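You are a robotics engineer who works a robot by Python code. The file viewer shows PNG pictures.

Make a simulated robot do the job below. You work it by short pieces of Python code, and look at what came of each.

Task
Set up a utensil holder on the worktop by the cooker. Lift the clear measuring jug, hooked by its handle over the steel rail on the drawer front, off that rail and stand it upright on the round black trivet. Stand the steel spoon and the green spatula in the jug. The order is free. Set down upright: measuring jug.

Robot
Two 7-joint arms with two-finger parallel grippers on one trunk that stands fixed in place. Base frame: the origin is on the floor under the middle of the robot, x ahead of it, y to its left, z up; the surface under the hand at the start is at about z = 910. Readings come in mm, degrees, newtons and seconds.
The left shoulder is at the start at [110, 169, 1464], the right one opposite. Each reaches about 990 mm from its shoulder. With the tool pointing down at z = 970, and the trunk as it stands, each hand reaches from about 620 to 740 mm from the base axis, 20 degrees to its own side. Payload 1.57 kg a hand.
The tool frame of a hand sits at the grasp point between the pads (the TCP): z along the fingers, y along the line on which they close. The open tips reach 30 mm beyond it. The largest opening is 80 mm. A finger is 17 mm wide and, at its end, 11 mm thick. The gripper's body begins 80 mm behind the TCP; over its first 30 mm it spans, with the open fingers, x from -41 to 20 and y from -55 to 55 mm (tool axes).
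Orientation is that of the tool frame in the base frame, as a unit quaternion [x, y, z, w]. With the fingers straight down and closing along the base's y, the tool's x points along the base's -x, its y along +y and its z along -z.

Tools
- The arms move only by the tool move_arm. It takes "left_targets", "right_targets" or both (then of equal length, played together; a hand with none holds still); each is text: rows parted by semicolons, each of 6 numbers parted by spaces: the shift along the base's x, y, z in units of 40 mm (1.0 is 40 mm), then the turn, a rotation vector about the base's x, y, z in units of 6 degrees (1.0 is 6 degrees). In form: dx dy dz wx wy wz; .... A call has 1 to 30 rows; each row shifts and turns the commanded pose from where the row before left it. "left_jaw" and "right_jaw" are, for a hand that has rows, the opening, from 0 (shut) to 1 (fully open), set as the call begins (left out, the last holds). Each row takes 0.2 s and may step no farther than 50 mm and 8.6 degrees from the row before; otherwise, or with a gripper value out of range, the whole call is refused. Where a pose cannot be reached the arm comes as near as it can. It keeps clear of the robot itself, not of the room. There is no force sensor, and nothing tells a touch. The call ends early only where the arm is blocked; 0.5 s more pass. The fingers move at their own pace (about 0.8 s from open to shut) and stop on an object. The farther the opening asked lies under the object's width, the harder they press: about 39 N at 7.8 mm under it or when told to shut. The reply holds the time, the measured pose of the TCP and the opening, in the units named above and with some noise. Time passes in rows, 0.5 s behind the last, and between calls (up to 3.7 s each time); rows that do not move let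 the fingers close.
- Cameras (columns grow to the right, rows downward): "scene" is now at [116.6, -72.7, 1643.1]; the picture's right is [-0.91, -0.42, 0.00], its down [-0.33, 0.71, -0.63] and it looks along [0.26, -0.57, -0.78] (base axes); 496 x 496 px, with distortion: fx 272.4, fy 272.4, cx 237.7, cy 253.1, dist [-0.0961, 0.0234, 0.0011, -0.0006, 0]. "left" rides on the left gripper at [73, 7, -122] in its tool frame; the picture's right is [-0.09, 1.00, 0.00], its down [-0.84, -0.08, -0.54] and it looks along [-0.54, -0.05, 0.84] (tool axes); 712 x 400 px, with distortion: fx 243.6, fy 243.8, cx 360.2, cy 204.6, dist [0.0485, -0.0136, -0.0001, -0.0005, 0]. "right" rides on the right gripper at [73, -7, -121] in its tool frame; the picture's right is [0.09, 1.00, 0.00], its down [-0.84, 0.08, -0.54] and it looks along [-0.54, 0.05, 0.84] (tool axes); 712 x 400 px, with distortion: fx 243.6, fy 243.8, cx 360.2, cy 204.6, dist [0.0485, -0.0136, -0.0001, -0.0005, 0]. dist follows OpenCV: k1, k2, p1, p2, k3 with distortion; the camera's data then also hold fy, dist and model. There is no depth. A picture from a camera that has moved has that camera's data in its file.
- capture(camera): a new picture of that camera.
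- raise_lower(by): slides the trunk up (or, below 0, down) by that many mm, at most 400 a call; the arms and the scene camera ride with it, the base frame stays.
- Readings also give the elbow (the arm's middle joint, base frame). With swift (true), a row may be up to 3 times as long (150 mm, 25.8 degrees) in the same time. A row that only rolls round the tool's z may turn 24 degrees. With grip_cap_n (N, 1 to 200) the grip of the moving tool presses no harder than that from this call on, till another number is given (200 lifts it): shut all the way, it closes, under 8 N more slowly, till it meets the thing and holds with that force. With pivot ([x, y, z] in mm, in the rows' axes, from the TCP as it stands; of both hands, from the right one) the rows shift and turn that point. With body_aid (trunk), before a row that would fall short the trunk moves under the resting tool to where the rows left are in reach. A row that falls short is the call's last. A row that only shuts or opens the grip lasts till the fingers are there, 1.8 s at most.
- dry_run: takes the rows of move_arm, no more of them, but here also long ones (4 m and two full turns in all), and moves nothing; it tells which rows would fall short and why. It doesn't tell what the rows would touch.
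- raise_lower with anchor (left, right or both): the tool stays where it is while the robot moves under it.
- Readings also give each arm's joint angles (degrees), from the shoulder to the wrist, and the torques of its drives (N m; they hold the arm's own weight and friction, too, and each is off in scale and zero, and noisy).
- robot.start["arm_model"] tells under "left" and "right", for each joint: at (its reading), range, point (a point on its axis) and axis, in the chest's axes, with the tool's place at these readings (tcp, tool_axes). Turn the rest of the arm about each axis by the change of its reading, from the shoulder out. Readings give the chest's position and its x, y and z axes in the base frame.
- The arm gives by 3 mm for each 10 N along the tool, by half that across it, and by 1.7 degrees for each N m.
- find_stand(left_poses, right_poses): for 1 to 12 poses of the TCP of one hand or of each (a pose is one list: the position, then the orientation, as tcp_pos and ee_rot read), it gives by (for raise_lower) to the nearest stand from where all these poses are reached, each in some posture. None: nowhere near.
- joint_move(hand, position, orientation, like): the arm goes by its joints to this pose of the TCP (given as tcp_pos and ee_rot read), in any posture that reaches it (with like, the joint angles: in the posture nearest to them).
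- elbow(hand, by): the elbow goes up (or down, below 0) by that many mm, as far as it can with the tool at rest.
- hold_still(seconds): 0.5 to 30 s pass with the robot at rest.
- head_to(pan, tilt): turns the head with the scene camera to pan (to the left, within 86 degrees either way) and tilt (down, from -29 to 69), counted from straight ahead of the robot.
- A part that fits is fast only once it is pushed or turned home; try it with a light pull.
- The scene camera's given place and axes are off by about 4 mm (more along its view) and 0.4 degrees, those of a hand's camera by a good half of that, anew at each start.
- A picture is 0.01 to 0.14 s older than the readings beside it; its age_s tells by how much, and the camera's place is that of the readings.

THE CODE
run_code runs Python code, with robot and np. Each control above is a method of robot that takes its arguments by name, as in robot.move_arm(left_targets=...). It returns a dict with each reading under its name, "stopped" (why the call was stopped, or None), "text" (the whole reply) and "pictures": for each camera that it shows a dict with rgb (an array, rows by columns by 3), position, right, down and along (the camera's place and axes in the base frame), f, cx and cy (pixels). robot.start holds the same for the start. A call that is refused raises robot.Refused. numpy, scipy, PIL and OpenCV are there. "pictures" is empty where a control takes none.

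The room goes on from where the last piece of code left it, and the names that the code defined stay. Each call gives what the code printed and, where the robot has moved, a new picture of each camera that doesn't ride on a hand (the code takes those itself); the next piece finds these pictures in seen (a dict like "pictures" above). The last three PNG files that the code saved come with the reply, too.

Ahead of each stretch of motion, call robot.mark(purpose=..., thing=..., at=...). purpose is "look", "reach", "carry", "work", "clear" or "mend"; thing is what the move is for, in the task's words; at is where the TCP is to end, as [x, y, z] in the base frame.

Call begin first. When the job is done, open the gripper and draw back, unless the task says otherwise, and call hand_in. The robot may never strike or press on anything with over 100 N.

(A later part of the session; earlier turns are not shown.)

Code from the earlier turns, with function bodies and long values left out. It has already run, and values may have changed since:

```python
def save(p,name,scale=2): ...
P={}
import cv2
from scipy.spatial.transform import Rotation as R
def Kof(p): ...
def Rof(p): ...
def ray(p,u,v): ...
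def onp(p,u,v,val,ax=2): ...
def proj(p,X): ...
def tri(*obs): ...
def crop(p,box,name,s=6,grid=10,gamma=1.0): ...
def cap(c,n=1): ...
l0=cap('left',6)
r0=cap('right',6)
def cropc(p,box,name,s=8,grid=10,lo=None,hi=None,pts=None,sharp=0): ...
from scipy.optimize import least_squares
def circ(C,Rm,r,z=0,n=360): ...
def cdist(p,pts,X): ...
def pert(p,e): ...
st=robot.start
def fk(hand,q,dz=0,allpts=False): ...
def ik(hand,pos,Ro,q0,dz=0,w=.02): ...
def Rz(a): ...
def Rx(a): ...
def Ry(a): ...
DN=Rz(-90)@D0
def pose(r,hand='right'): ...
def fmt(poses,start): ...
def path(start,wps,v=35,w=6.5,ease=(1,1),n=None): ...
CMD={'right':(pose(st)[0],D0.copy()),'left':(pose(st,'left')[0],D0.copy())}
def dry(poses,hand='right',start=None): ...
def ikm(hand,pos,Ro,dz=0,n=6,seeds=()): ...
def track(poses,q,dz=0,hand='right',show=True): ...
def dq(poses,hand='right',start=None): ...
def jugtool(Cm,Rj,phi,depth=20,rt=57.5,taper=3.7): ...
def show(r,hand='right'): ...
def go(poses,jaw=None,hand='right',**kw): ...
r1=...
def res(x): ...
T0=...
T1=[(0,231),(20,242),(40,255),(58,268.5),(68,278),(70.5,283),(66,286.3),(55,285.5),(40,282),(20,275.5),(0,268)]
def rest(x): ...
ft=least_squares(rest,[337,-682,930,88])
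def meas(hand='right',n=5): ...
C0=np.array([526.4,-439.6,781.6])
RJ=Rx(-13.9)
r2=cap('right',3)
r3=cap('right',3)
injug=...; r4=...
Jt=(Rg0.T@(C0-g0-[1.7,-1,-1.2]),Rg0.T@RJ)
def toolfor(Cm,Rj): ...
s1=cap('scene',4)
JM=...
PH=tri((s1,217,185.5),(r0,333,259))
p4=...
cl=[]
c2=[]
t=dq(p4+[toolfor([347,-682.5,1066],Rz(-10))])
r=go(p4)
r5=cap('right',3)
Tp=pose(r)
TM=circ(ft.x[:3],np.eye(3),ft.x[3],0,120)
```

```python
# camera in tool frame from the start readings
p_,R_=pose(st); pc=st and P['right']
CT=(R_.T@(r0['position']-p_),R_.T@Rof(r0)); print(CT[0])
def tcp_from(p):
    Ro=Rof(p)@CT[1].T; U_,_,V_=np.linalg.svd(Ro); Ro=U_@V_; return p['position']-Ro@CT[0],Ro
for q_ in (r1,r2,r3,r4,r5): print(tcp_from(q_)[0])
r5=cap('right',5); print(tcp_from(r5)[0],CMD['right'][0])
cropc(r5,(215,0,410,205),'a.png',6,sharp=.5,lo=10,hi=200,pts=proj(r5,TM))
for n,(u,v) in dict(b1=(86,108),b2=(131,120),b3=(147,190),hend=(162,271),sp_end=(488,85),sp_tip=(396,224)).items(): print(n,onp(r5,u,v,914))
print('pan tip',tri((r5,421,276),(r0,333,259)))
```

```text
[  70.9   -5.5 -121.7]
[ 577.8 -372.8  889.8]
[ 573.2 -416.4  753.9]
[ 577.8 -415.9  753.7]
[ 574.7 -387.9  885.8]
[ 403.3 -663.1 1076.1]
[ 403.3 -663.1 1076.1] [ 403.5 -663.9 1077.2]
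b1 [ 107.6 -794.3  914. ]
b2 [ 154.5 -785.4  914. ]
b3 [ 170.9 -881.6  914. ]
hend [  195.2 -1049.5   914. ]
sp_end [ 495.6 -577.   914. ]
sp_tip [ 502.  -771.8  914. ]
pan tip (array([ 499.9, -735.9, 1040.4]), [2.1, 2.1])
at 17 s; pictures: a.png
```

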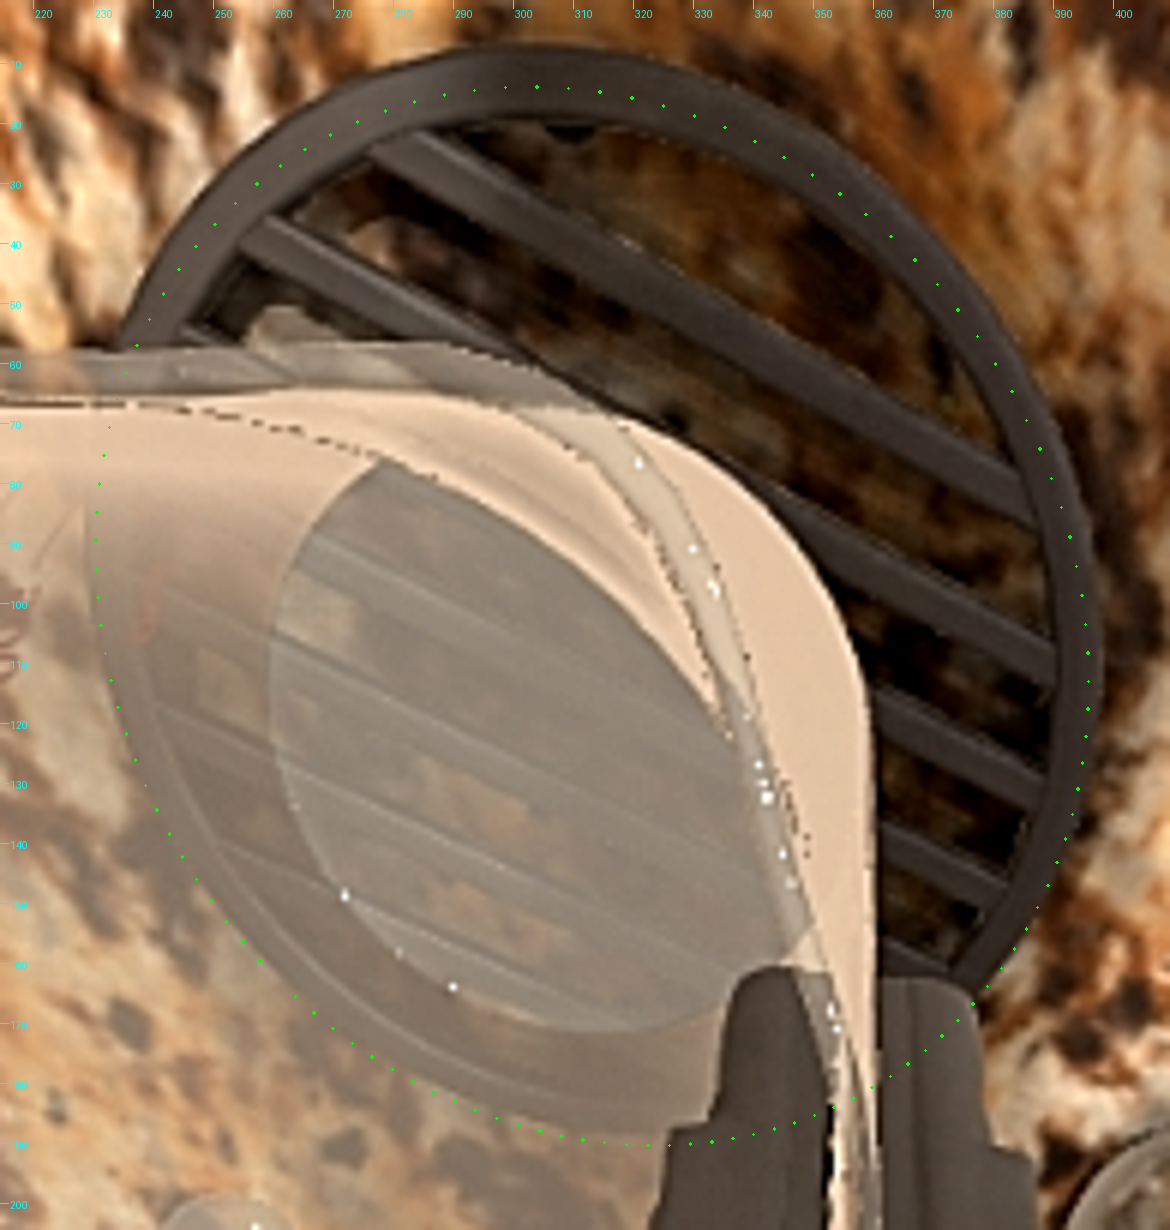

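```python
CT=(np.array([73,-7,-121.]),CT[1])
def mount(p,e):
    q=dict(p); Rc=Rof(p); q['position']=p['position']+Rc@e[:3]; R2=Rc@R.from_rotvec(e[3:6],degrees=True).as_matrix()
    q['right'],q['down'],q['along']=R2.T; return q
T5=[(235,55),(240,43),(250,30),(262,20),(280,10.5),(303,6.5),(325,10),(345,18.5),(362,32),(378,52),(390,75),(396,95),(398,112),(396,130),(389,148),(380,162),(325,190),(300,186.5),(280,178),(260,162),(245,143),(235,120),(229.5,98)]
def rest(x):
    X=circ(x[:3],np.eye(3),x[3],0,720); e=x[4:10]
    a=mount(r0,e); a['position']=a['position']+x[10:13]
    o=cdist(a,T0,X)+cdist(mount(r1,e),T1[3:],X[np.where((X-r1['position'])@r1['along']>50)])+cdist(mount(r5,e),T5,X)
    return np.r_[np.array(o)/.6,e[:3]/2.2,e[3:]/.22,x[10:13]/1.5]
ft2=least_squares(rest,np.r_[347,-682,930,88,np.zeros(9)]); print(np.round(ft2.x,2).tolist(),np.round(ft2.fun,1))
E=ft2.x[4:10]
print('spoon end',tri((mount(r1,E),153,268),(mount(r0,E),417,215.5),(mount(r5,E),488,85)))
print('foot',[onp(mount(r1,E),73,252,z) for z in (906,910)], 'edge', [onp(mount(r5,E),u,v,910) for u,v in ((458,10),(706,168))], onp(mount(r1,E),175,258,-541,1),onp(mount(r0,E),445,185,910))
print(tcp_from(r5))
```

```text
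[348.81, -679.72, 927.02, 89.2, 1.98, 0.53, 0.8, 0.03, 0.07, -0.24, -1.06, 0.51, 1.9] [-0.4  0.3  0.1  0.1  0.   0.3 -0.3 -1.4 -1.3  0.3  0.7  0.5 -0.3 -0.4
 -0.9 -0.4  0.3 -0.7 -0.6 -0.2  0.1  0.2 -0.6 -0.6 -0.3  0.   0.8 -1.2
  0.  -0.2 -0.4  0.9  1.9  1.4  1.3 -0.4 -2.2 -1.9 -0.6  0.9  1.2 -0.
 -0.4  1.3  1.3  1.6  0.7  0.2 -1.5 -0.7  0.9  0.2  0.4  0.1  0.3 -1.1
 -0.7  0.3  1.3]
spoon end (array([ 498.7, -575.7,  910.6]), [2.6, 2.5, 0.6])
foot [array([ 422.9, -662.8,  906. ]), array([ 428.4, -645.3,  910. ])] edge [array([ 433.9, -541. ,  910. ]), array([ 769. , -540.9,  910. ])] [ 512.7 -541.   907.5] [ 422.5 -538.2  910. ]
(array([ 405.5, -664.5, 1076.7]), array([[-0.3,  0.9, -0.1],
       [ 0.9,  0.3, -0. ],
       [ 0. , -0.1, -1. ]]))
at 17 s; pictures: none, as the robot has not moved
```

```python
from scipy.ndimage import map_coordinates, gaussian_filter1d
def snap(p,X,sel=None,rng_=3.5,sign=0,thr=3,ch=None):
    g=p['rgb'].astype(float); g=g.mean(2) if ch is None else g@np.array(ch)
    uv=proj(p,X); t=np.gradient(uv,axis=0); t/=np.linalg.norm(t,axis=1)[:,None]; n=np.c_[t[:,1],-t[:,0]]
    if ((uv-uv.mean(0))*n).sum()<0: n=-n
    out=[]; ss=np.arange(-rng_,rng_+.01,.1)
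    for a,b,tt in zip(uv,n,t):
        if sel and not sel(*a): continue
        prof=np.mean([map_coordinates(g,[a[1]+ss*b[1]+k*tt[1],a[0]+ss*b[0]+k*tt[0]],order=3,prefilter=False) for k in(-1,0,1)],0)
        d=np.gradient(prof,.1); d=d*sign if sign else abs(d); i=np.argmax(d)
        if 0<i<len(ss)-1 and d[i]>thr: out.append(a+ss[i]*b)
    return np.array(out)
Mr=circ(C0,RJ,60,0,120); Mb=circ(C0,RJ,50.6,-141,90); Mi=circ(C0,RJ,48,-137,90)
O={}
O['r2rim']=snap(r2,Mr,lambda u,v:(u<235 and v<200) or (u>330 and v>215 and v<275),5,-1,6)
O['r2bo']=snap(r2,Mb,lambda u,v:(u>315 and v<118),4,-1,6)
O['r2bi']=snap(r2,Mi,lambda u,v:(u<292 and v>90),4,0,2)
O['r1rim']=snap(r1,Mr,lambda u,v:(u<295 and v<125) or (u>325 and v>130),3,-1,6)
O['r1bi']=snap(r1,Mi,lambda u,v:(u<305 or v>122 or (u<318 and v<70)),3,0,2)
O['lrim']=snap(l0,Mr,lambda u,v:(u<168 and v<65) or (v>92 and u<200),3,-1,4)
O['lbo']=snap(l0,Mb,lambda u,v:(u>190 and v<47) or (u>209 and 56<v<76),3,-1,4)
O['lbi']=snap(l0,Mi,lambda u,v:(u<198 and v>58 and v>u-110),3,0,1,ch=[-1,0,1])
print({k:len(v) for k,v in O.items()})
def res(x):
    C_=x[:3];Rm_=R.from_rotvec([x[3],x[4],0],degrees=True).as_matrix();rt,rb,h,ri,hi=x[5:10]
    a=mount(r1,x[10:16]);b=mount(r2,x[10:16]);c=mount(l0,x[16:22]); b['position']=b['position']+x[22:25]
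    A=circ(C_,Rm_,rt,0,720);B=circ(C_,Rm_,rb,-h,720);I=circ(C_,Rm_,ri,-hi,720)
    o=cdist(b,O['r2rim'],A)+cdist(b,O['r2bo'],B)+cdist(b,O['r2bi'],I)+cdist(a,O['r1rim'],A)+cdist(a,O['r1bi'],I)+cdist(c,O['lrim'],A)+cdist(c,O['lbo'],B)+cdist(c,O['lbi'],I)
    w=np.array([2.2]*3+[.22]*3)
    return np.r_[np.array(o)/.6,x[10:16]/w,x[16:22]/w,x[22:25]/.7,(h-hi-4)/2,(rb-ri-2.5)/1]
f=least_squares(res,np.r_[C0,-14,0,60,50.6,141,48,137,np.zeros(15)],loss='soft_l1'); print(np.round(f.x,2).tolist(),np.sqrt(np.mean(f.fun**2)))
print(np.sqrt(np.diag(np.linalg.inv(f.jac.T@f.jac)))[:10])
cropc(r2,(95,55,380,300),'a.png',4,pts=np.r_[O['r2rim'],O['r2bo'],O['r2bi']])
```

```text
{'r2rim': 49, 'r2bo': 17, 'r2bi': 26, 'r1rim': 54, 'r1bi': 49, 'lrim': 69, 'lbo': 15, 'lbi': 29}
[525.63, -438.08, 784.54, -14.48, 0.4, 59.43, 50.11, 146.15, 47.8, 141.65, -1.77, 0.56, -1.46, -0.02, 0.13, 0.09, -0.17, -0.2, 2.23, 0.06, -0.21, -0.12, -0.93, 0.53, -0.56] 1.0487540175472136
[2.3 2.7 3.  0.2 0.2 0.4 0.5 2.3 0.4 1.5]
at 17 s; pictures: a.png
```

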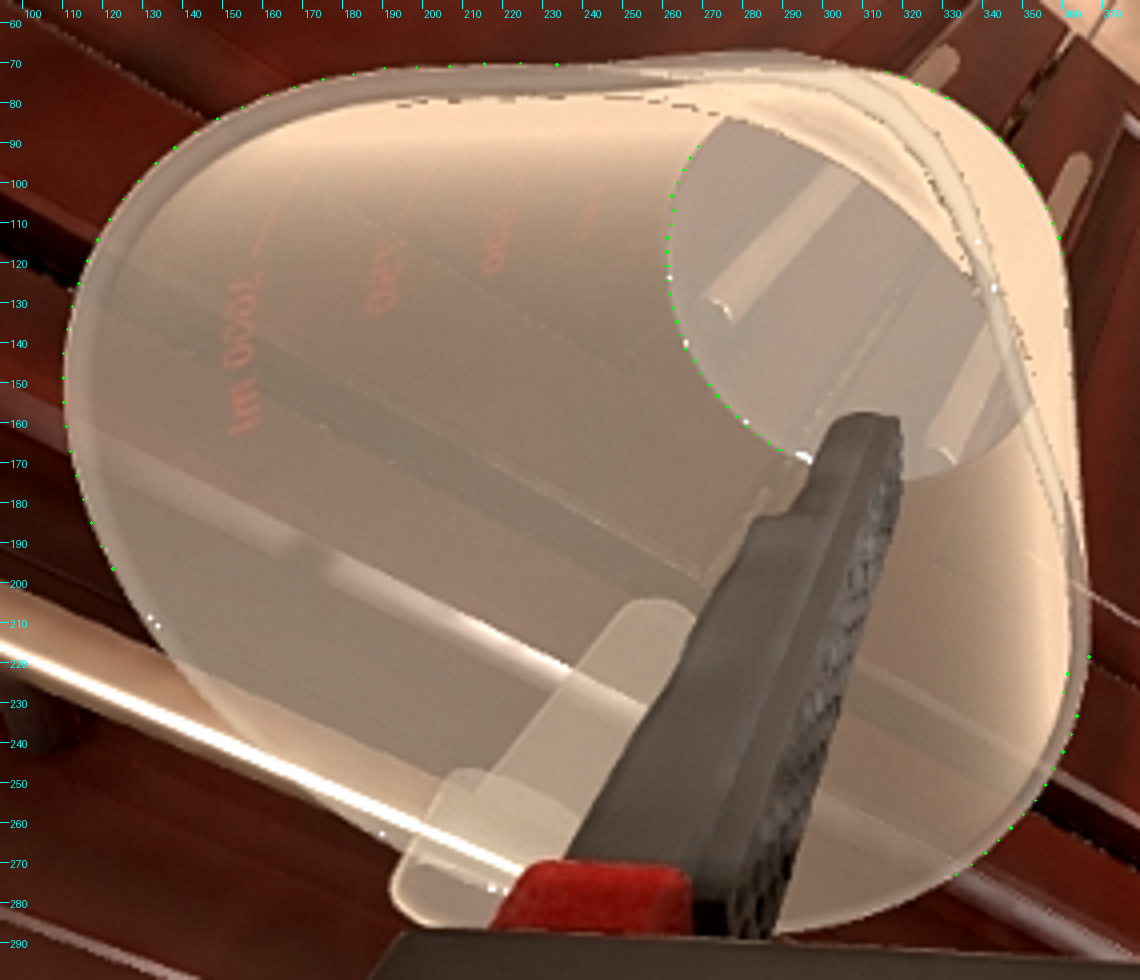

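```python
E2=f.x[10:16].copy(); SH=f.x[5:10].copy()
def fitjug(p,Cg,Rg,selr,selb,seli,E=E2):
    pm=mount(p,E)
    a=snap(pm,circ(Cg,Rg,SH[0],0,120),selr,5,0,4); b=snap(pm,circ(Cg,Rg,SH[1],-SH[2],90),selb,4,-1,5); c=snap(pm,circ(Cg,Rg,SH[3],-SH[4],90),seli,4,0,2)
    def rs(x):
        Rm_=R.from_rotvec([x[3],x[4],0],degrees=True).as_matrix()@Rg
        return np.array(cdist(pm,a,circ(x[:3],Rm_,SH[0],0,720))+cdist(pm,b,circ(x[:3],Rm_,SH[1],-SH[2],720))+cdist(pm,c,circ(x[:3],Rm_,SH[3],-SH[4],720)))/.5
    g=least_squares(rs,np.r_[Cg,0,0],loss='cauchy'); Rm_=R.from_rotvec([g.x[3],g.x[4],0],degrees=True).as_matrix()@Rg
    return g.x[:3],Rm_,np.vstack([q for q in (a,b,c) if len(q)]),np.median(abs(g.fun))*.5
T4=tcp_from(r4); Cg=T4[0]+T4[1]@(Jt[0]+[-1,1,-2]); Rg=T4[1]@Jt[1]
Cj,Rj,pts,e=fitjug(r4,Cg,Rg,lambda u,v:(u<230 and v<195) or (u>330 and 215<v<275),lambda u,v:u>322 and v<115,lambda u,v:u<292 and v>90)
print(Cj,Rj[:,2]*57.3,e,len(pts))
Jt2=(T4[1].T@(Cj-T4[0]),T4[1].T@Rj); print(Jt2[0])
T5_=tcp_from(r5); Cn=T5_[0]+T5_[1]@Jt2[0]; Rn=T5_[1]@Jt2[1]
print('mouth',Cn,'axis deg',Rn[:,2]*57.3,'bottom',Cn-Rn[:,2]*SH[2])
cropc(r5,(90,45,380,300),'a.png',4,pts=proj(mount(r5,E2),np.r_[circ(Cn,Rn,SH[0],0,120),circ(Cn,Rn,SH[1],-SH[2],90)]))
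```

```text
[ 524.5 -411.4  913.6] [ 0.5 13.5 55.7] 0.3919766901707781 71
[  1.7 -61.  -17.1]
mouth [ 348.8 -683.5 1097.6] axis deg [ 0.6 -0.3 57.3] bottom [ 347.3 -682.8  951.5]
at 17 s; pictures: a.png
```

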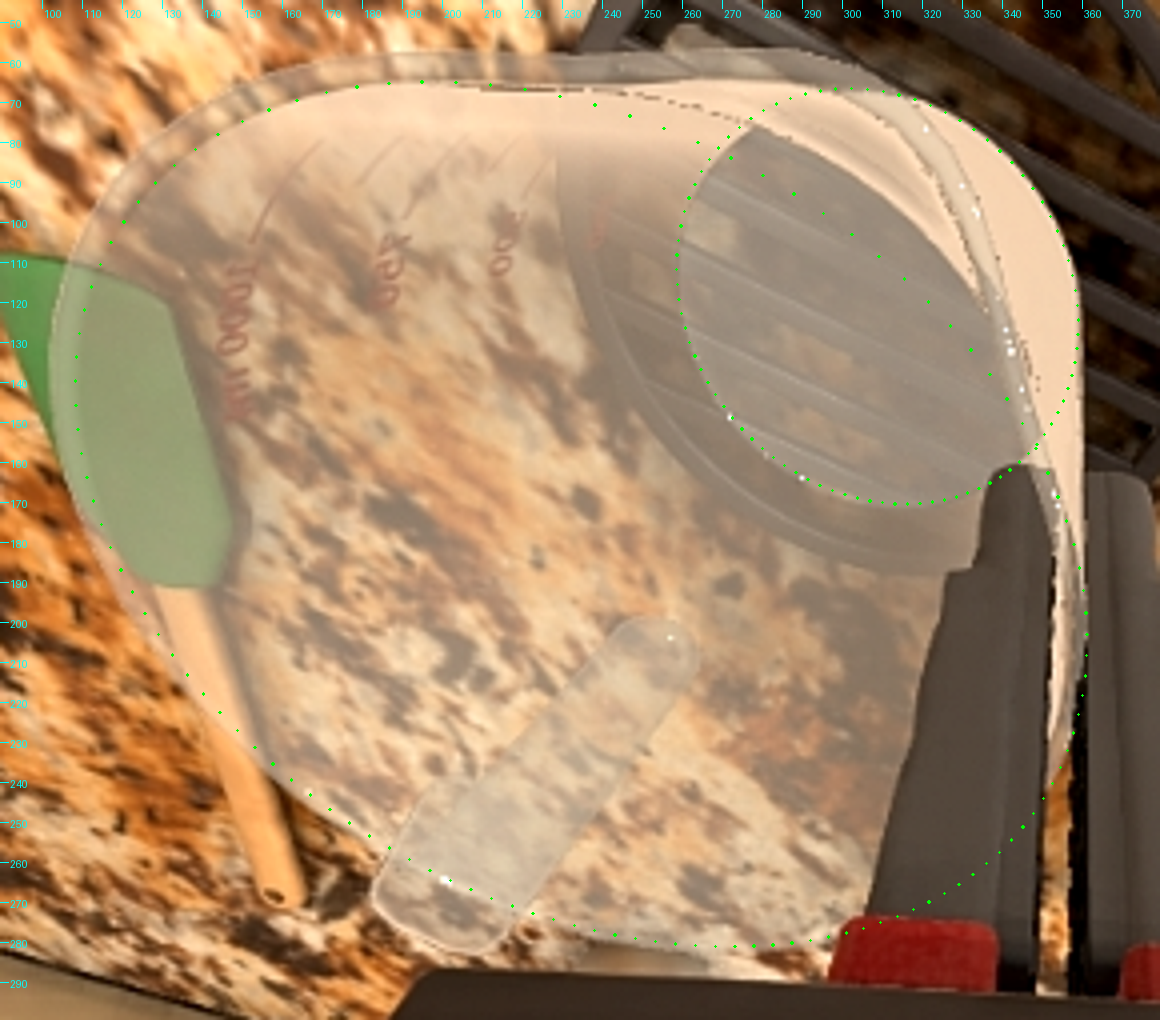

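```python
c0,Rc=CMD['right']; tgt=c0+[0.5,2,-27]
p5=[(c0+(tgt-c0)*k,Rc) for k in (.25,.55,.78,.92,1.)]
robot.mark(purpose='carry',thing='clear measuring jug',at=[float(v) for v in tgt])
r=go(p5)
r6=cap('right',4); print(tcp_from(r6)[0]-CMD['right'][0], T5_[0]-c0)
cropc(r6,(0,0,712,400),'right.png',2,grid=50,lo=0,hi=255)
```

```text
t 18.8 stopped None
  right_tcp_pos [404.8, -661.9, 1051.6]
  right_ee_rot [0.572, 0.819, -0.026, -0.021]
  right_opening 3.2
  right_joint angles [18.5, 32.9, 26.2, 0.1, -10.7, -31.9, -1.9]
  right_joint torques [0.49, 6.73, 0.15, -0.43, -0.24, -1.12, -0.06]
  right_elbow [358.3, -472.5, 1331.8]
  right joints allow a turn about the tool's z of [170.0, -170.0]
  trunk travel left (down, up) [-774.0, 116.0]
  chest position [3.7, -1.2, 1363.9]
  err [0.8 0.  1.4] [0.2 0.2 0.1]
[ 2.6 -0.3  2.3] [ 2.  -0.5 -0.6]
at 19 s; pictures: scene, right.png
```

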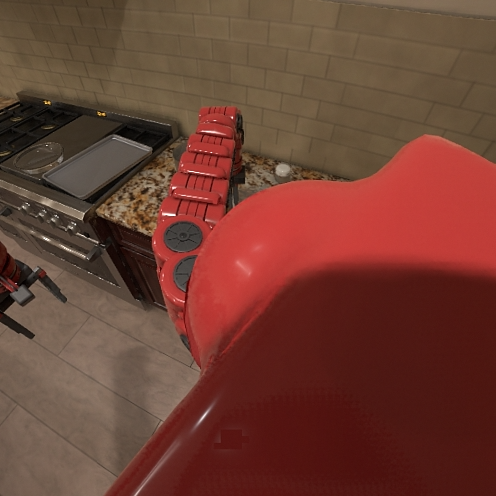

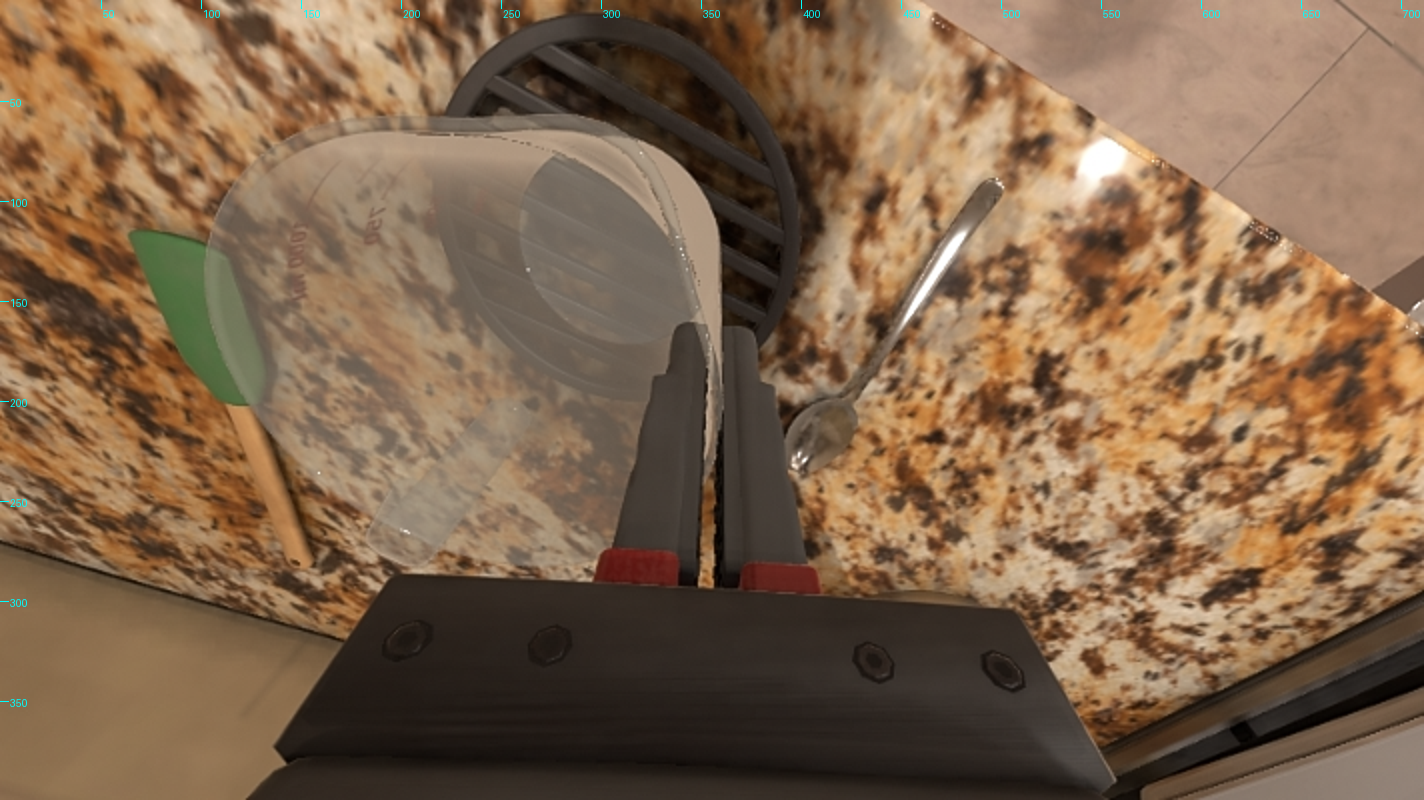

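```python
cropc(r6,(380,80,520,245),'a.png',7,sharp=.5)
cropc(r6,(55,105,175,295),'b.png',6,sharp=.5)
cropc(r0,(315,195,425,235),'c.png',12,sharp=.5)
```

```text
at 19 s; pictures: a.png, b.png, c.png
```

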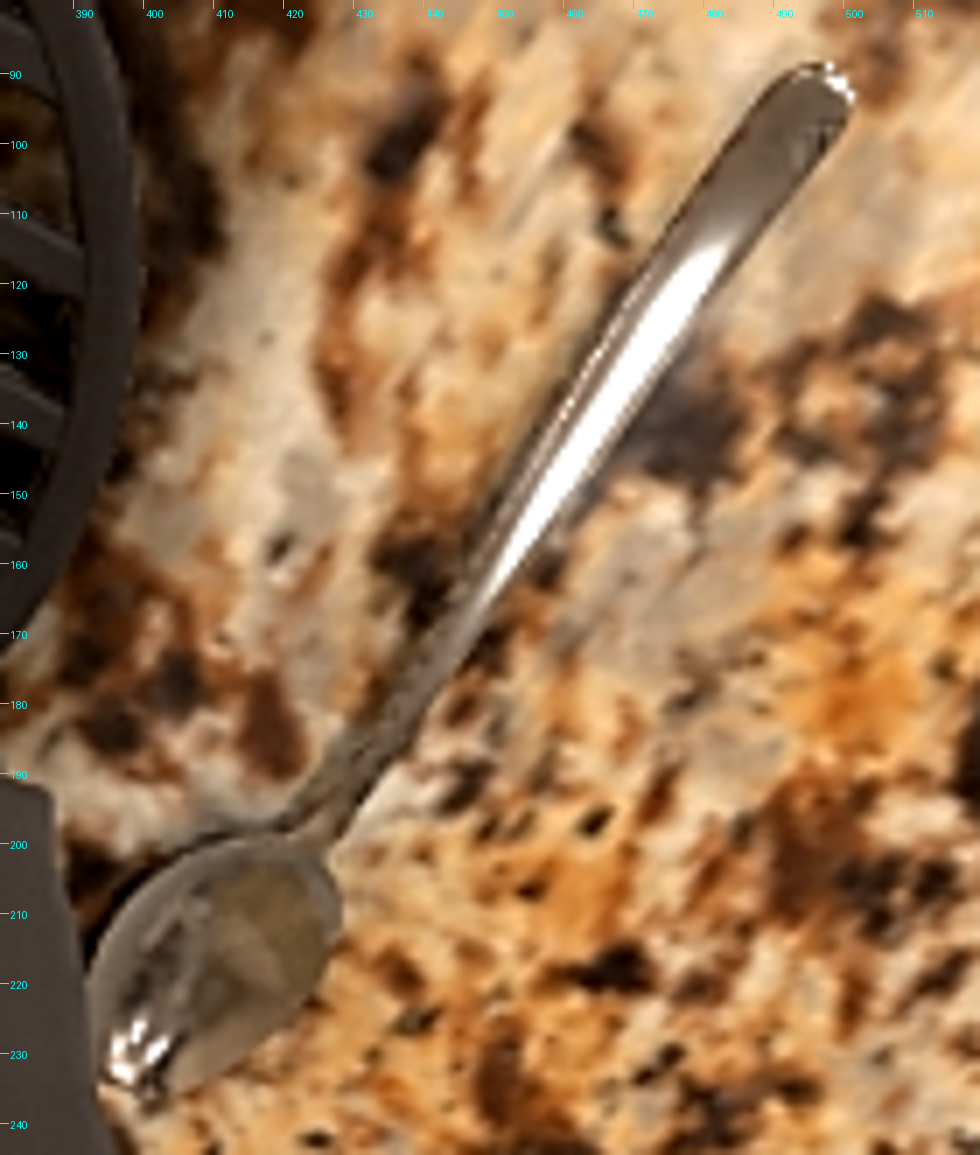

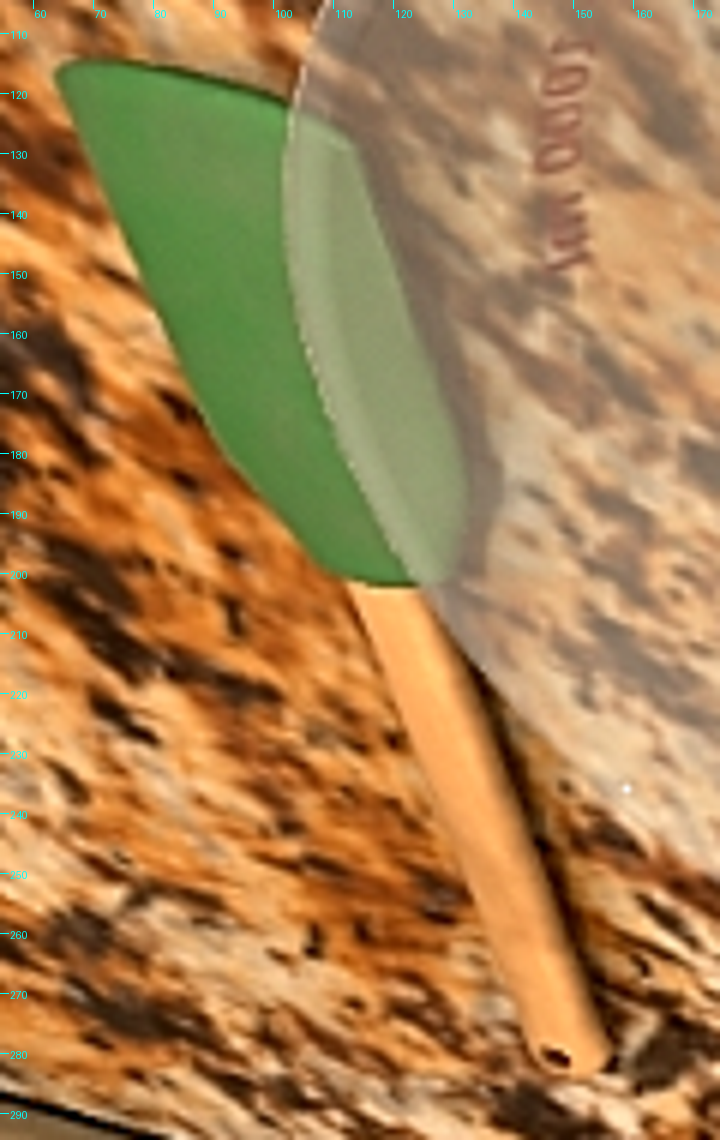

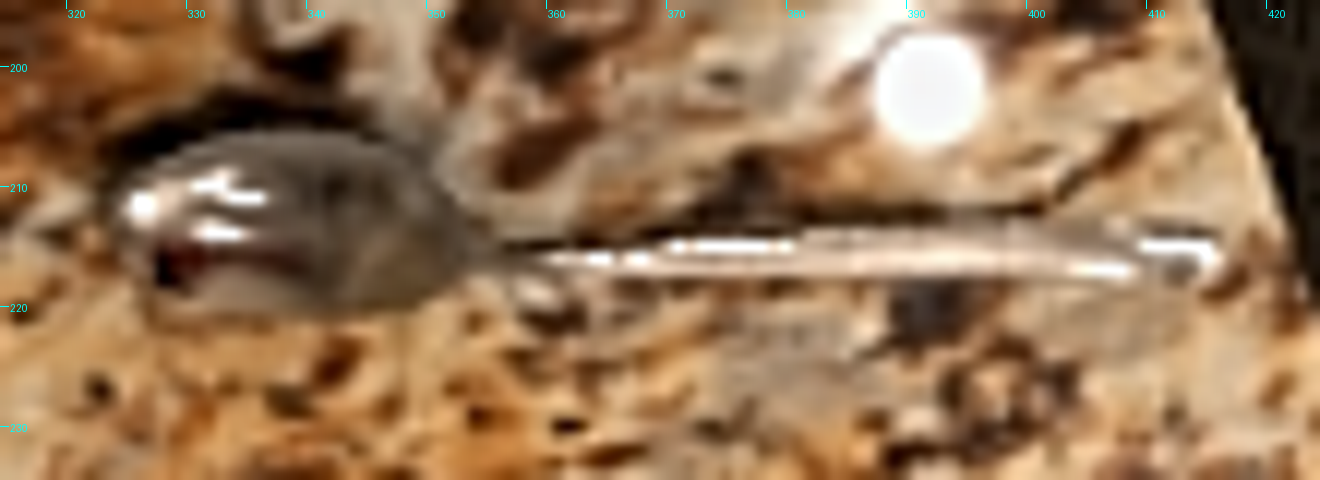

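```python
Em=(E+E2)/2; print(Em)
m0,m1,m5,m6=[mount(q,Em) for q in (r0,r1,r5,r6)]
print('end',tri((m1,153,268),(m0,416.5,215.5),(m6,498.5,90.5)))
print('tip',tri((m1,136,317),(m0,324,212),(m6,397,236)))
print('neck',tri((m1,133,309),(m0,353.5,215.5),(m6,424,199)))
for u,v in [(498.5,90.5),(491,98),(480,112),(472,124),(461,142),(451,159),(441,175),(432,188),(424,199),(397,236)]:
    print((u,v),onp(m6,u,v,497.5,0),onp(m6,u,v,912))
for u,v in [(416,215.5),(408,215),(400,215.2),(390,215.3),(380,215.6),(370,216),(360,216)]: print(onp(m0,u,v,497.5,0))
for u,v in [(152,270),(146,281),(141,292),(136,302),(133,309)]: print(onp(m1,u,v,497.5,0),onp(m1,u,v,918))
print('w',np.linalg.norm(onp(m6,475.5,110,913)-onp(m6,484.5,115.5,913)),np.linalg.norm(onp(m6,455,139,915)-onp(m6,464.5,146,915)))
for n,(u,v) in dict(c1=(64,116),c2=(113,128),root=(118.5,202),end=(149,283),wl=(90,178),wr=(132,186),h1=(123,230),h2=(137,228)).items(): print(n,onp(m6,u,v,915))
print('pan',tri((m5,421,276),(m0,333,259)),tri((m5,421,289),(m0,325,261)))
```

```text
[ 0.1  0.5 -0.3  0.   0.1 -0.1]
end (array([ 498.4, -576.6,  911.8]), [0.8, 1.9, 1.3])
tip (array([ 500.1, -765.3,  921.7]), [0.6, 2.0, 1.4])
neck (array([ 498.5, -703.7,  924.8]), [1.3, 2.3, 2.4])
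(498.5, 90.5) [ 497.5 -576.2  916.6] [ 499.5 -575.8  912. ]
(491, 98) [ 497.5 -583.8  912.9] [ 497.9 -583.7  912. ]
(480, 112) [ 497.5 -598.   911.5] [ 497.3 -598.   912. ]
(472, 124) [ 497.5 -610.4  913.1] [ 498.  -610.4  912. ]
(461, 142) [ 497.5 -629.3  917.6] [ 500.  -630.1  912. ]
(451, 159) [ 497.5 -647.8  922.8] [ 502.4 -650.1  912. ]
(441, 175) [ 497.5 -666.6  926.7] [ 504.3 -670.9  912. ]
(432, 188) [ 497.5 -683.8  928.2] [ 505.  -689.7  912. ]
(424, 199) [ 497.5 -699.7  928.6] [ 505.3 -706.9  912. ]
(397, 236) [ 497.5 -761.1  929.9] [ 505.9 -773.3  912. ]
[ 497.5 -578.   910. ]
[ 497.5 -594.6  910.5]
[ 497.5 -611.6  913.4]
[ 497.5 -632.4  916.5]
[ 497.5 -653.   920.2]
[ 497.5 -673.3  924.2]
[ 497.5 -693.2  926.8]
[ 497.5 -591.2  910.4] [ 501.4 -563.1  918. ]
[ 497.5 -614.3  915.1] [ 499.1 -602.   918. ]
[ 497.5 -645.6  918.6] [ 497.2 -648.5  918. ]
[ 497.5 -674.7  923. ] [ 494.5 -702.5  918. ]
[ 497.5 -701.1  925.6] [ 492.8 -747.5  918. ]
w 11.120623226742177 13.426505166729712
c1 [ 109.3 -797.4  915. ]
c2 [ 157.  -787.1  915. ]
root [ 156.6 -894.6  915. ]
end [  194.8 -1052.8   915. ]
wl [ 126.3 -871.3  915. ]
wr [ 173.5 -859.   915. ]
h1 [ 159.8 -945.5  915. ]
h2 [ 178.  -931.7  915. ]
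pan (array([ 499.8, -735. , 1041.6]), [1.8, 1.8]) (array([ 506.8, -747.8, 1042.3]), [0.2, 0.2])
at 19 s; pictures: none, as the robot has not moved
```

```python
def ortho(p,z,x0,x1,y0,y1,s=1.0):
    xs=np.arange(x0,x1,s); ys=np.arange(y0,y1,s); X,Y=np.meshgrid(xs,ys)
    uv=proj(p,np.c_[X.ravel(),Y.ravel(),np.full(X.size,z)]).astype(np.float32)
    return cv2.remap(p['rgb'],uv[:,0].reshape(X.shape),uv[:,1].reshape(X.shape),cv2.INTER_CUBIC),uv.reshape(*X.shape,2)
def matches(a,b,z=909,box=(0,900,-1150,-545),step=22,hw=20,thr=.85):
    A,ua=ortho(a,z,*box); B,ub=ortho(b,z,*box); A=A.mean(2).astype(np.float32); B=B.mean(2).astype(np.float32)
    A=cv2.GaussianBlur(A,(0,0),1.2);B=cv2.GaussianBlur(B,(0,0),1.2); A-=cv2.GaussianBlur(A,(0,0),10);B-=cv2.GaussianBlur(B,(0,0),10); out=[]
    for i in range(hw+10,A.shape[0]-hw-10,step):
        for j in range(hw+10,A.shape[1]-hw-10,step):
            if not all(8<q[i,j,0]<704 and 8<q[i,j,1]<280 for q in (ua,ub)): continue
            t=A[i-hw:i+hw+1,j-hw:j+hw+1]
            if t.std()<5: continue
            c=cv2.matchTemplate(B[i-hw-9:i+hw+10,j-hw-9:j+hw+10],t,cv2.TM_CCOEFF_NORMED); k,l_=np.unravel_index(c.argmax(),c.shape)
            if c.max()<thr or not(0<k<18 and 0<l_<18): continue
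            dk=(c[k-1,l_]-c[k+1,l_])/(2*(c[k-1,l_]-2*c[k,l_]+c[k+1,l_])); dl=(c[k,l_-1]-c[k,l_+1])/(2*(c[k,l_-1]-2*c[k,l_]+c[k,l_+1]))
            Xa=np.array([box[0]+j,box[2]+i,z],float); 
            if np.hypot(Xa[0]-348,Xa[1]+680)<115: continue
            out.append((proj(a,Xa)[0],proj(b,Xa+[l_-9+dl,k-9+dk,0])[0]))
    return np.array(out)
def onpv(p,uv,z):
    n=cv2.undistortPointsIter(uv.reshape(-1,1,2).astype(float),Kof(p),np.array(p['dist'],float),None,None,(3,50,1e-9))[:,0]
    d=np.c_[n,np.ones(len(n))]@Rof(p).T; return p['position']+d*((z-p['position'][2])/d[:,2])[:,None]
VW={'r0':r0,'r5':r5,'r6':r6}
MT={(a,b):matches(VW[a],VW[b]) for a,b in (('r0','r5'),('r0','r6'),('r5','r6'))}; print({k:len(v) for k,v in MT.items()})
def bundle(VW,MT):
    names=list(VW)
    def rs(x):
        V={n:pert(mount(VW[n],x[1:7]),x[7+6*i:13+6*i]) for i,n in enumerate(names)}; o=[]
        for (a,b),m in MT.items():
            if len(m): o.append((proj(V[b],onpv(V[a],m[:,0],x[0]))-m[:,1]).ravel()/.4)
        return np.r_[np.concatenate(o),x[1:4]/2.2,x[4:7]/.22,x[7:]/np.tile([.5]*3+[.1]*3,len(names))]
    g=least_squares(rs,np.r_[909,np.zeros(6+6*len(names))],loss='soft_l1'); sd=np.sqrt(np.diag(np.linalg.inv(g.jac.T@g.jac)))
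    print(np.round(g.x,2).tolist(),np.round(sd[:7],2).tolist(),np.median(abs(g.fun))*.4); return g.x
bx=bundle(VW,MT)
```

```text
{('r0', 'r5'): 159, ('r0', 'r6'): 144, ('r5', 'r6'): 383}
[910.09, 2.8, -0.62, -0.49, -0.3, 0.12, -0.01, -0.09, 0.01, -0.15, -0.03, -0.16, -0.05, 0.57, 0.18, 0.43, 0.0, -0.07, 0.08, -0.34, -0.19, -0.2, 0.09, 0.03, -0.01] [2.95, 1.09, 1.62, 1.98, 0.09, 0.14, 0.19] 0.054698484664044145
at 19 s; pictures: none, as the robot has not moved
```

```python
JC=np.array([349.5,-681.5]); ZR=1073.; ZF=931.5
def grasp_pose(corner,th,yaw=0):
    Ro=Rz(yaw)@Rx(-th)@DN; return np.array(corner,float)-Ro@np.array([8.5,0,30]),Ro
def ins_R(psi,th):
    # tool points to azimuth psi, th from straight down, camera on top
    a=np.radians(psi);t=np.radians(th); hdir=np.array([np.cos(a),np.sin(a),0])
    z=hdir*np.sin(t)+np.array([0,0,-np.cos(t)]); x=hdir*np.cos(t)+np.array([0,0,np.sin(t)]); return np.c_[x,np.cross(z,x),z],hdir
def slerpR(A,B,k): return R.from_rotvec(R.from_matrix(B@A.T).as_rotvec()*k).as_matrix()@A
SG=grasp_pose([498.3,-622,910.5],25); print(SG[0])
SP=np.array([[498.2,-577,911],[498.3,-610,912.5],[498.4,-650,920],[498.6,-700,925],[499,-735,913],[481,-735,921],[517,-735,921],[499.7,-765.5,921]])
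SPt=(SP-SG[0])@SG[1]; print(SPt)
c0,Rc=CMD['right']
rel=[(c0-Rc[:,2]*62,Rc),(np.array([470,-610,1085.]),slerpR(Rc,SG[1],.6)),(SG[0]-SG[1][:,2]*70,SG[1]),SG]
print(dq(rel))
for psi in (205,220,235,250,265):
  for thi in (45,55):
    Ri,hd=ins_R(psi,thi); tipb=np.r_[JC-hd[:2]*15,ZF+1]; Pi=tipb-Ri@SPt[-1]; Pa=np.r_[JC,ZR+18]-Ri@SPt[-1]
    w=[(SG[0]+[0,75,85],SG[1]),(np.array([505,-560,1130.]),slerpR(SG[1],Ri,.5)),(Pa+[70,60,0],Ri),(Pa,Ri),(Pi,Ri),(Pi-Ri[:,2]*90+[0,0,20],Ri)]
    print(psi,thi,round(R.from_matrix(Ri@SG[1].T).magnitude()*57.3),Pa,Pi,dq(rel+w))
```

```text
[ 498.3 -617.   941.3]
[[  49.1   -0.1   10.5]
 [  18.5    0.    23.1]
 [ -20.9    0.1   33.2]
 [ -68.3    0.3   49.8]
 [ -95.     0.7   75.5]
 [ -98.4  -17.3   68.2]
 [ -98.4   18.7   68.2]
 [-126.     1.4   81.1]]
every row is in reach
205 45 128 [ 321.3 -696.2 1237.5] [ 334.9 -689.8 1079. ] right hand would fall short: row 6, 7 (row 6: joint 3, 6 at its end (1 is at the shoulder); short by 105.0 mm and 63.0 degrees; another posture of the arm reaches the last pose; with body_aid the robot looks for a place from which the rows are in reach)
205 55 131 [ 344.8 -685.2 1240.7] [ 358.4 -678.9 1082.2] right hand would fall short: row 6, 7, 8, 9, 10 (row 6: joint 3, 6 at its end (1 is at the shoulder); short by 105.0 mm and 64.0 degrees; no clear posture reaches the last pose from here; it does with the tool turned by [-8.0, -4.0, 12.0] degrees about the base axes; with body_aid the robot looks for a place from which the rows are in reach)
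220 45 140 [ 326.1 -703.  1237.5] [ 337.6 -693.3 1079. ] right hand would fall short: row 6, 7 (row 6: joint 3, 6 at its end (1 is at the shoulder); short by 104.0 mm and 68.0 degrees; another posture of the arm reaches the last pose; with body_aid the robot looks for a place from which the rows are in reach)
220 55 142 [ 345.9 -686.3 1240.7] [ 357.4 -676.7 1082.2] right hand would fall short: row 6, 7 (row 6: joint 3, 6 at its end (1 is at the shoulder); short by 105.0 mm and 70.0 degrees; another posture of the arm reaches the last pose; with body_aid the robot looks for a place from which the rows are in reach)
235 45 151 [ 332.5 -708.3 1237.5] [ 341.1 -696.  1079. ] right hand would fall short: row 6, 7, 10 (row 6: joint 3, 6 at its end (1 is at the shoulder); short by 104.0 mm and 74.0 degrees; another posture of the arm reaches the last pose; with body_aid the robot looks for a place from which the rows are in reach)
235 55 153 [ 347.3 -687.1 1240.7] [ 355.9 -674.8 1082.2] right hand would fall short: row 6, 10 (row 6: joint 3, 6 at its end (1 is at the shoulder); short by 104.0 mm and 75.0 degrees; another posture of the arm reaches the last pose; with body_aid the robot looks for a place from which the rows are in reach)
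250 45 164 [ 340.  -711.8 1237.5] [ 345.1 -697.7 1079. ] right hand would fall short: row 6, 9, 10 (row 6: joint 3, 6 at its end (1 is at the shoulder); short by 103.0 mm and 79.0 degrees; another posture of the arm reaches the last pose; with body_aid the robot looks for a place from which the rows are in reach)
250 55 165 [ 348.8 -687.4 1240.7] [ 354.  -673.3 1082.2] right hand would fall short: row 6, 7, 8, 9, 10 (row 6: joint 3, 6 at its end (1 is at the shoulder); short by 105.0 mm and 81.0 degrees; another posture of the arm reaches the last pose; with body_aid the robot looks for a place from which the rows are in reach)
265 45 176 [ 348.1 -713.2 1237.5] [ 349.4 -698.3 1079. ] right hand would fall short: row 6, 7, 8, 9, 10 (row 6: joint 3, 6 at its end (1 is at the shoulder); short by 104.0 mm and 86.0 degrees; another posture of the arm reaches the last pose; with body_aid the robot looks for a place from which the rows are in reach)
265 55 176 [ 350.4 -687.4 1240.7] [ 351.7 -672.5 1082.2] right hand would fall short: row 6, 7, 8, 9, 10 (row 6: joint 3, 6 at its end (1 is at the shoulder); short by 105.0 mm and 87.0 degrees; another posture of the arm reaches the last pose; with body_aid the robot looks for a place from which the rows are in reach)
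at 19 s; pictures: scene
```

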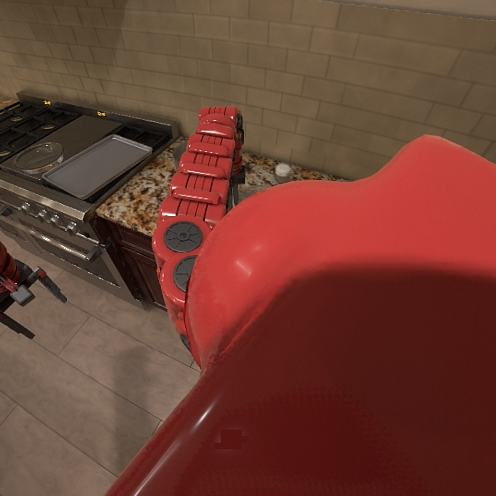

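```python
def grip_pts(op):
    pts=[]
    for s in (-1,1):
        for z,t in ((30,11),(20,11),(10,14),(0,16),(-20,18),(-40,20),(-60,22),(-80,24)):
            for x in (-8.5,8.5):
                pts+= [[x,s*op/2,z],[x,s*(op/2+t),z]]
    for z in (-80,-110):
        for x in (-41,-10,20):
            for y in (-55,-25,0,25,55): pts.append([x,y,z])
    for z in (-130,-160,-200,-240):
        for a in np.arange(0,6.28,.785): pts.append([52*np.cos(a),52*np.sin(a),z])
    for dx in (-20,20):
        for dy in (-22,22):
            for dz in (-25,5): pts.append([73+dx,-7+dy,-121+dz])
    return np.array(pts,float)
def segd(X,a,b):
    a=np.array(a,float);b=np.array(b,float); t=np.clip((X-a)@(b-a)/((b-a)@(b-a)),0,1); return np.linalg.norm(X-a-t[:,None]*(b-a),axis=1)
def clear(X):
    rr=np.linalg.norm(X[:,:2]-JC,axis=1); z=X[:,2]
    t=np.clip((z-927)/146,0,1); rw=49+9.3*t
    dj=np.hypot(abs(rr-rw),np.maximum(z-ZR,0))-1.5
    hdl=segd(X,np.r_[JC+[-16,-93],1055],np.r_[JC+[-16,-93],955])-10
    dp=segd(X,[505,-742,1042],[632,-854,1005])-13
    rt_=np.linalg.norm(X[:,:2]-[348,-680.5],axis=1); dt=np.hypot(np.maximum(rt_-89,0),np.maximum(z-927,0))
    tab=np.hypot(np.maximum(X[:,1]+541,0),np.maximum(z-910,0))
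    tim=np.hypot(np.maximum(np.linalg.norm(X[:,:2]-[345,-1030],axis=1)-45,0),np.maximum(z-975,0))
    return np.array([dj.min(),hdl.min(),dp.min(),dt.min(),tab.min(),tim.min(),(X[:,1]+1160).min()])
def dens(Pn,n=4): return np.vstack([Pn[i]+(Pn[i+1]-Pn[i])*k/n for i in range(len(Pn)-1) for k in range(n)]+[Pn[-1:]])
def report(poses,op,obj=None,every=False):
    G_=grip_pts(op); rows=[]
    for p,Ro in poses:
        a=clear(G_@Ro.T+p); b=clear(obj@Ro.T+p) if obj is not None else a*0; rows.append(np.r_[a,b])
        if every: print(np.array(p),'W r',round(np.linalg.norm((p-215*Ro[:,2])[:2]-[110,-170])),np.round(a[:5]).astype(int),np.round(b[:5]).astype(int))
    rows=np.array(rows); print('jug,jughandle,panhandle,trivet,top,timer,wall: hand',np.round(rows[:,:7].min(0)),'obj',np.round(rows[:,7:].min(0)))
SPd=np.vstack([dens(SPt[[0,1,2,3,4,7]]),SPt[5:7]])
def byW(W,Ro): return np.array(W,float)+215*Ro[:,2],Ro
res_={}
for psi,thi in ((205,48),(220,48),(230,50)):
    Ri,hd=ins_R(psi,thi); tipb=np.r_[JC-hd[:2]*15,ZF+1]; Pi=tipb-Ri@SPt[-1]; Pa=np.r_[JC-hd[:2]*10,ZR+18]-Ri@SPt[-1]
    R1=Rx(-16)@DN; R2=Rz(20)@Rx(-3)@DN; R3=slerpR(R2,Ri,.55)
    w=[byW([503,-518,1205],R1),byW([515,-525,1280],R2),byW([500,-555,1350],R3),(Pa,Ri)]
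    pp=path(SG,w,v=35,w=7.5); print(psi,thi,len(pp),Pa-215*Ri[:,2]); report(pp,12,SPd,every=psi==220)
    print(dq(rel+pp[1::2]+[(Pa,Ri),(Pi,Ri),(Pi-Ri[:,2]*60+[0,0,30],Ri)]))
```

```text
205 48 21 [ 482.2 -621.2 1382.8]
jug,jughandle,panhandle,trivet,top,timer,wall: hand [ 57. 160. 114.  54.  11. 363. 441.] obj [  1.  94.  74.  52.  10. 269. 403.]
every row is in reach
220 48 23 [ 462.1 -588.9 1382.8]
[ 498.8 -609.6  951.6] W r 526 [ 57 184 114  54  11] [ 89 148  98  52  10]
[ 500.2 -595.6  971.5] W r 524 [ 63 192 124  65  30] [ 85 153  88  52  24]
[ 503.  -577.3  998.2] W r 525 [ 73 205 141  86  57] [ 84 164  76  59  42]
[ 508.1 -560.1 1022. ] W r 525 [ 89 219 158 112  81] [100 188  74  82  58]
[ 514.7 -544.3 1043.8] W r 528 [109 234 170 137 103] [119 213  85 106  71]
[ 518.7 -535.9 1062.1] W r 536 [123 243 175 156 122] [135 233 100 126  80]
[ 516.8 -536.2 1076.8] W r 547 [134 249 177 165 136] [141 240 104 138  88]
[ 508.9 -538.5 1089.8] W r 554 [133 253 175 170 148] [140 240 103 144  96]
[ 496.6 -542.4 1101.5] W r 557 [121 253 173 173 159] [133 236 101 145 102]
[ 481.  -547.6 1112.2] W r 558 [107 240 171 176 169] [123 227  99 143 107]
[ 463.4 -553.8 1122.3] W r 557 [ 92 227 172 179 179] [107 217  98 139 111]
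[ 445.3 -560.9 1132. ] W r 555 [ 78 213 174 183 188] [ 91 205  98 133 114]
[ 427.8 -568.7 1141.7] W r 552 [ 68 202 177 189 198] [ 77 193 100 126 118]
[ 412.4 -576.8 1151.7] W r 549 [ 65 192 182 195 208] [ 65 183 104 122 122]
[ 400.2 -585.1 1162.4] W r 548 [ 67 184 187 203 219] [ 54 174 109 120 127]
[ 390.  -594.9 1173.4] W r 547 [ 74 178 191 214 230] [ 42 166 114 122 133]
[ 380.2 -607.  1184.3] W r 547 [ 82 172 195 225 242] [ 30 156 118 124 140]
[ 370.9 -621.2 1195.3] W r 547 [ 90 166 200 237 254] [ 15 144 123 130 147]
[ 362.2 -637.  1206.2] W r 547 [101 161 205 249 266] [  6 132 129 137 154]
[ 354.  -654.2 1217.1] W r 547 [115 158 211 261 278] [  3 119 136 145 162]
[ 346.5 -672.5 1228. ] W r 547 [129 157 219 273 290] [ 26 107 145 154 171]
[ 341.9 -685.1 1235.3] W r 547 [137 157 224 281 298] [ 42 100 152 161 178]
[ 339.7 -691.6 1238.9] W r 547 [140 158 225 286 303] [ 50  97 156 164 181]
jug,jughandle,panhandle,trivet,top,timer,wall: hand [ 57. 157. 114.  54.  11. 359. 437.] obj [  3.  97.  74.  52.  10. 269. 402.]
every row is in reach
230 50 24 [ 450.8 -563.  1377.9]
jug,jughandle,panhandle,trivet,top,timer,wall: hand [ 57. 157. 114.  54.  11. 362. 438.] obj [  0.  98.  74.  52.  10. 269. 403.]
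every row is in reach
at 19 s; pictures: scene
```

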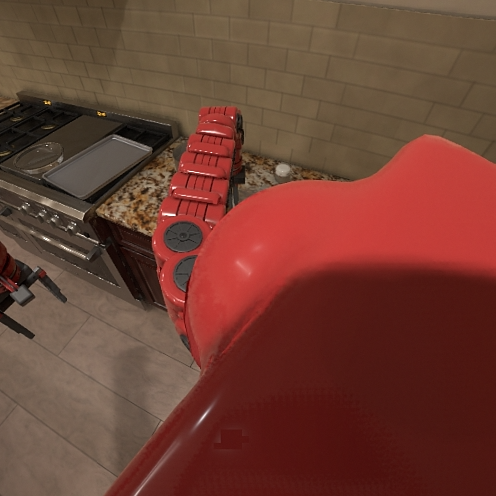

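```python
c0,Rc=CMD['right']
up=(c0-Rc[:,2]*66,Rc)
pr=path(CMD['right'],[(c0-Rc[:,2]*45,Rc),(c0-Rc[:,2]*72+[14,8,0],Rc),(np.array([470,-615,1100.]),slerpR(Rc,SG[1],.5)),(SG[0]-SG[1][:,2]*75,SG[1]),(SG[0]-SG[1][:,2]*12,SG[1])],v=24,w=5)
pr+= [(SG[0]-SG[1][:,2]*5,SG[1]),(SG[0]-SG[1][:,2]*1.5,SG[1]),SG]
report(pr,32,None,True); print(len(pr),dq([CMD['right']]+pr))
```

```text
[ 404.1 -661.9 1058.9] W r 576 [ 13  93  95 100 117] [0 0 0 0 0]
[ 404.8 -661.6 1075.5] W r 576 [ 13  96  97 117 134] [0 0 0 0 0]
[ 407.3 -660.6 1098.6] W r 577 [ 12  99  98 140 157] [0 0 0 0 0]
[ 419.8 -653.9 1121.2] W r 578 [ 18 116 104 163 179] [0 0 0 0 0]
[ 434.7 -643.9 1120. ] W r 567 [ 18 131 102 163 178] [0 0 0 0 0]
[ 451.8 -630.6 1113. ] W r 554 [ 27 149 103 157 171] [0 0 0 0 0]
[ 466.6 -618.1 1103.2] W r 541 [ 42 166 106 148 161] [0 0 0 0 0]
[ 476.8 -608.4 1090.2] W r 531 [ 56 178 109 137 148] [0 0 0 0 0]
[ 486.1 -598.7 1069.3] W r 523 [ 68 191 115 121 127] [0 0 0 0 0]
[ 493.7 -590.5 1044. ] W r 515 [ 81 201 123 104 102] [0 0 0 0 0]
[ 497.9 -585.8 1018.7] W r 509 [ 79 207 132  87  78] [0 0 0 0 0]
[ 498.3 -587.1  996.2] W r 507 [ 72 207 139  71  55] [0 0 0 0 0]
[ 498.3 -596.7  974.1] W r 513 [ 65 196 131  55  33] [0 0 0 0 0]
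[ 498.3 -606.4  959.5] W r 520 [ 60 188 120  46  19] [0 0 0 0 0]
[ 498.3 -612.   952.2] W r 523 [ 57 183 114  43  11] [0 0 0 0 0]
[ 498.3 -614.9  945.8] W r 525 [ 56 181 111  42   5] [0 0 0 0 0]
[ 498.3 -616.4  942.6] W r 526 [ 55 180 110  42   2] [0 0 0 0 0]
[ 498.3 -617.   941.3] W r 527 [ 55 179 109  42   0] [0 0 0 0 0]
jug,jughandle,panhandle,trivet,top,timer,wall: hand [ 12.  93.  95.  42.   0. 312. 443.] obj [0. 0. 0. 0. 0. 0. 0.]
18 every row is in reach
at 19 s; pictures: scene
```

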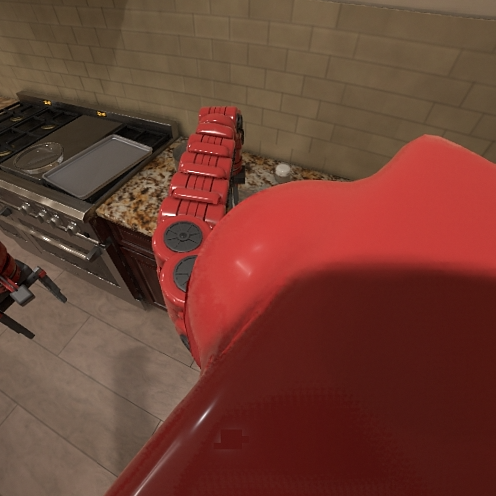

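```python
robot.mark(purpose='clear',thing='clear measuring jug',at=[float(v) for v in pr[3][0]])
r=go([CMD['right']],jaw=.4)
r7=cap('right',2)
if r['right_opening']>28:
    robot.mark(purpose='reach',thing='steel spoon',at=[float(v) for v in SG[0]])
    r=go(pr)
    r8=cap('right',4); print(tcp_from(r8)[0]-CMD['right'][0])
    save(r7,'a.png',1); cropc(r8,(0,0,712,400),'right.png',2,grid=50,lo=0,hi=255,pts=proj(r8,dens(SP[[0,1,2,3,7]])))
```

```text
t 19.6 stopped None
  right_tcp_pos [402.3, -661.8, 1049.7]
  right_ee_rot [0.571, 0.82, -0.023, -0.019]
  right_opening 32.2
  right_joint angles [18.6, 33.0, 26.4, -0.1, -10.5, -31.7, -2.2]
  right_joint torques [-0.7, 10.13, -0.64, 2.83, -0.12, 0.0, -0.1]
  right_elbow [356.1, -475.1, 1329.5]
  right joints allow a turn about the tool's z of [170.0, -170.0]
  trunk travel left (down, up) [-764.0, 126.0]
  chest position [3.8, -1.4, 1363.7]
  err [-1.7  0.1 -0.5] [ 0.4 -0.2  0.3]
t 23.9 stopped None
  right_tcp_pos [496.7, -616.9, 941.1]
  right_ee_rot [0.689, 0.692, -0.152, 0.153]
  right_opening 32.1
  right_joint angles [1.9, 13.9, 29.5, 13.1, 21.8, -30.6, 51.3]
  right_joint torques [-1.21, 7.02, 4.53, 0.97, -0.38, -0.11, -0.13]
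  right_elbow [344.2, -385.1, 1153.4]
  right joints allow a turn about the tool's z of [130.0, -220.0]
  trunk travel left (down, up) [-772.0, 118.0]
  chest position [3.6, -0.4, 1372.2]
  err [-1.6  0.1 -0.2] [ 0.1 -0.   0.3]
[-0.6 -0.2  0.9]
at 24 s; pictures: scene, a.png, right.png
```

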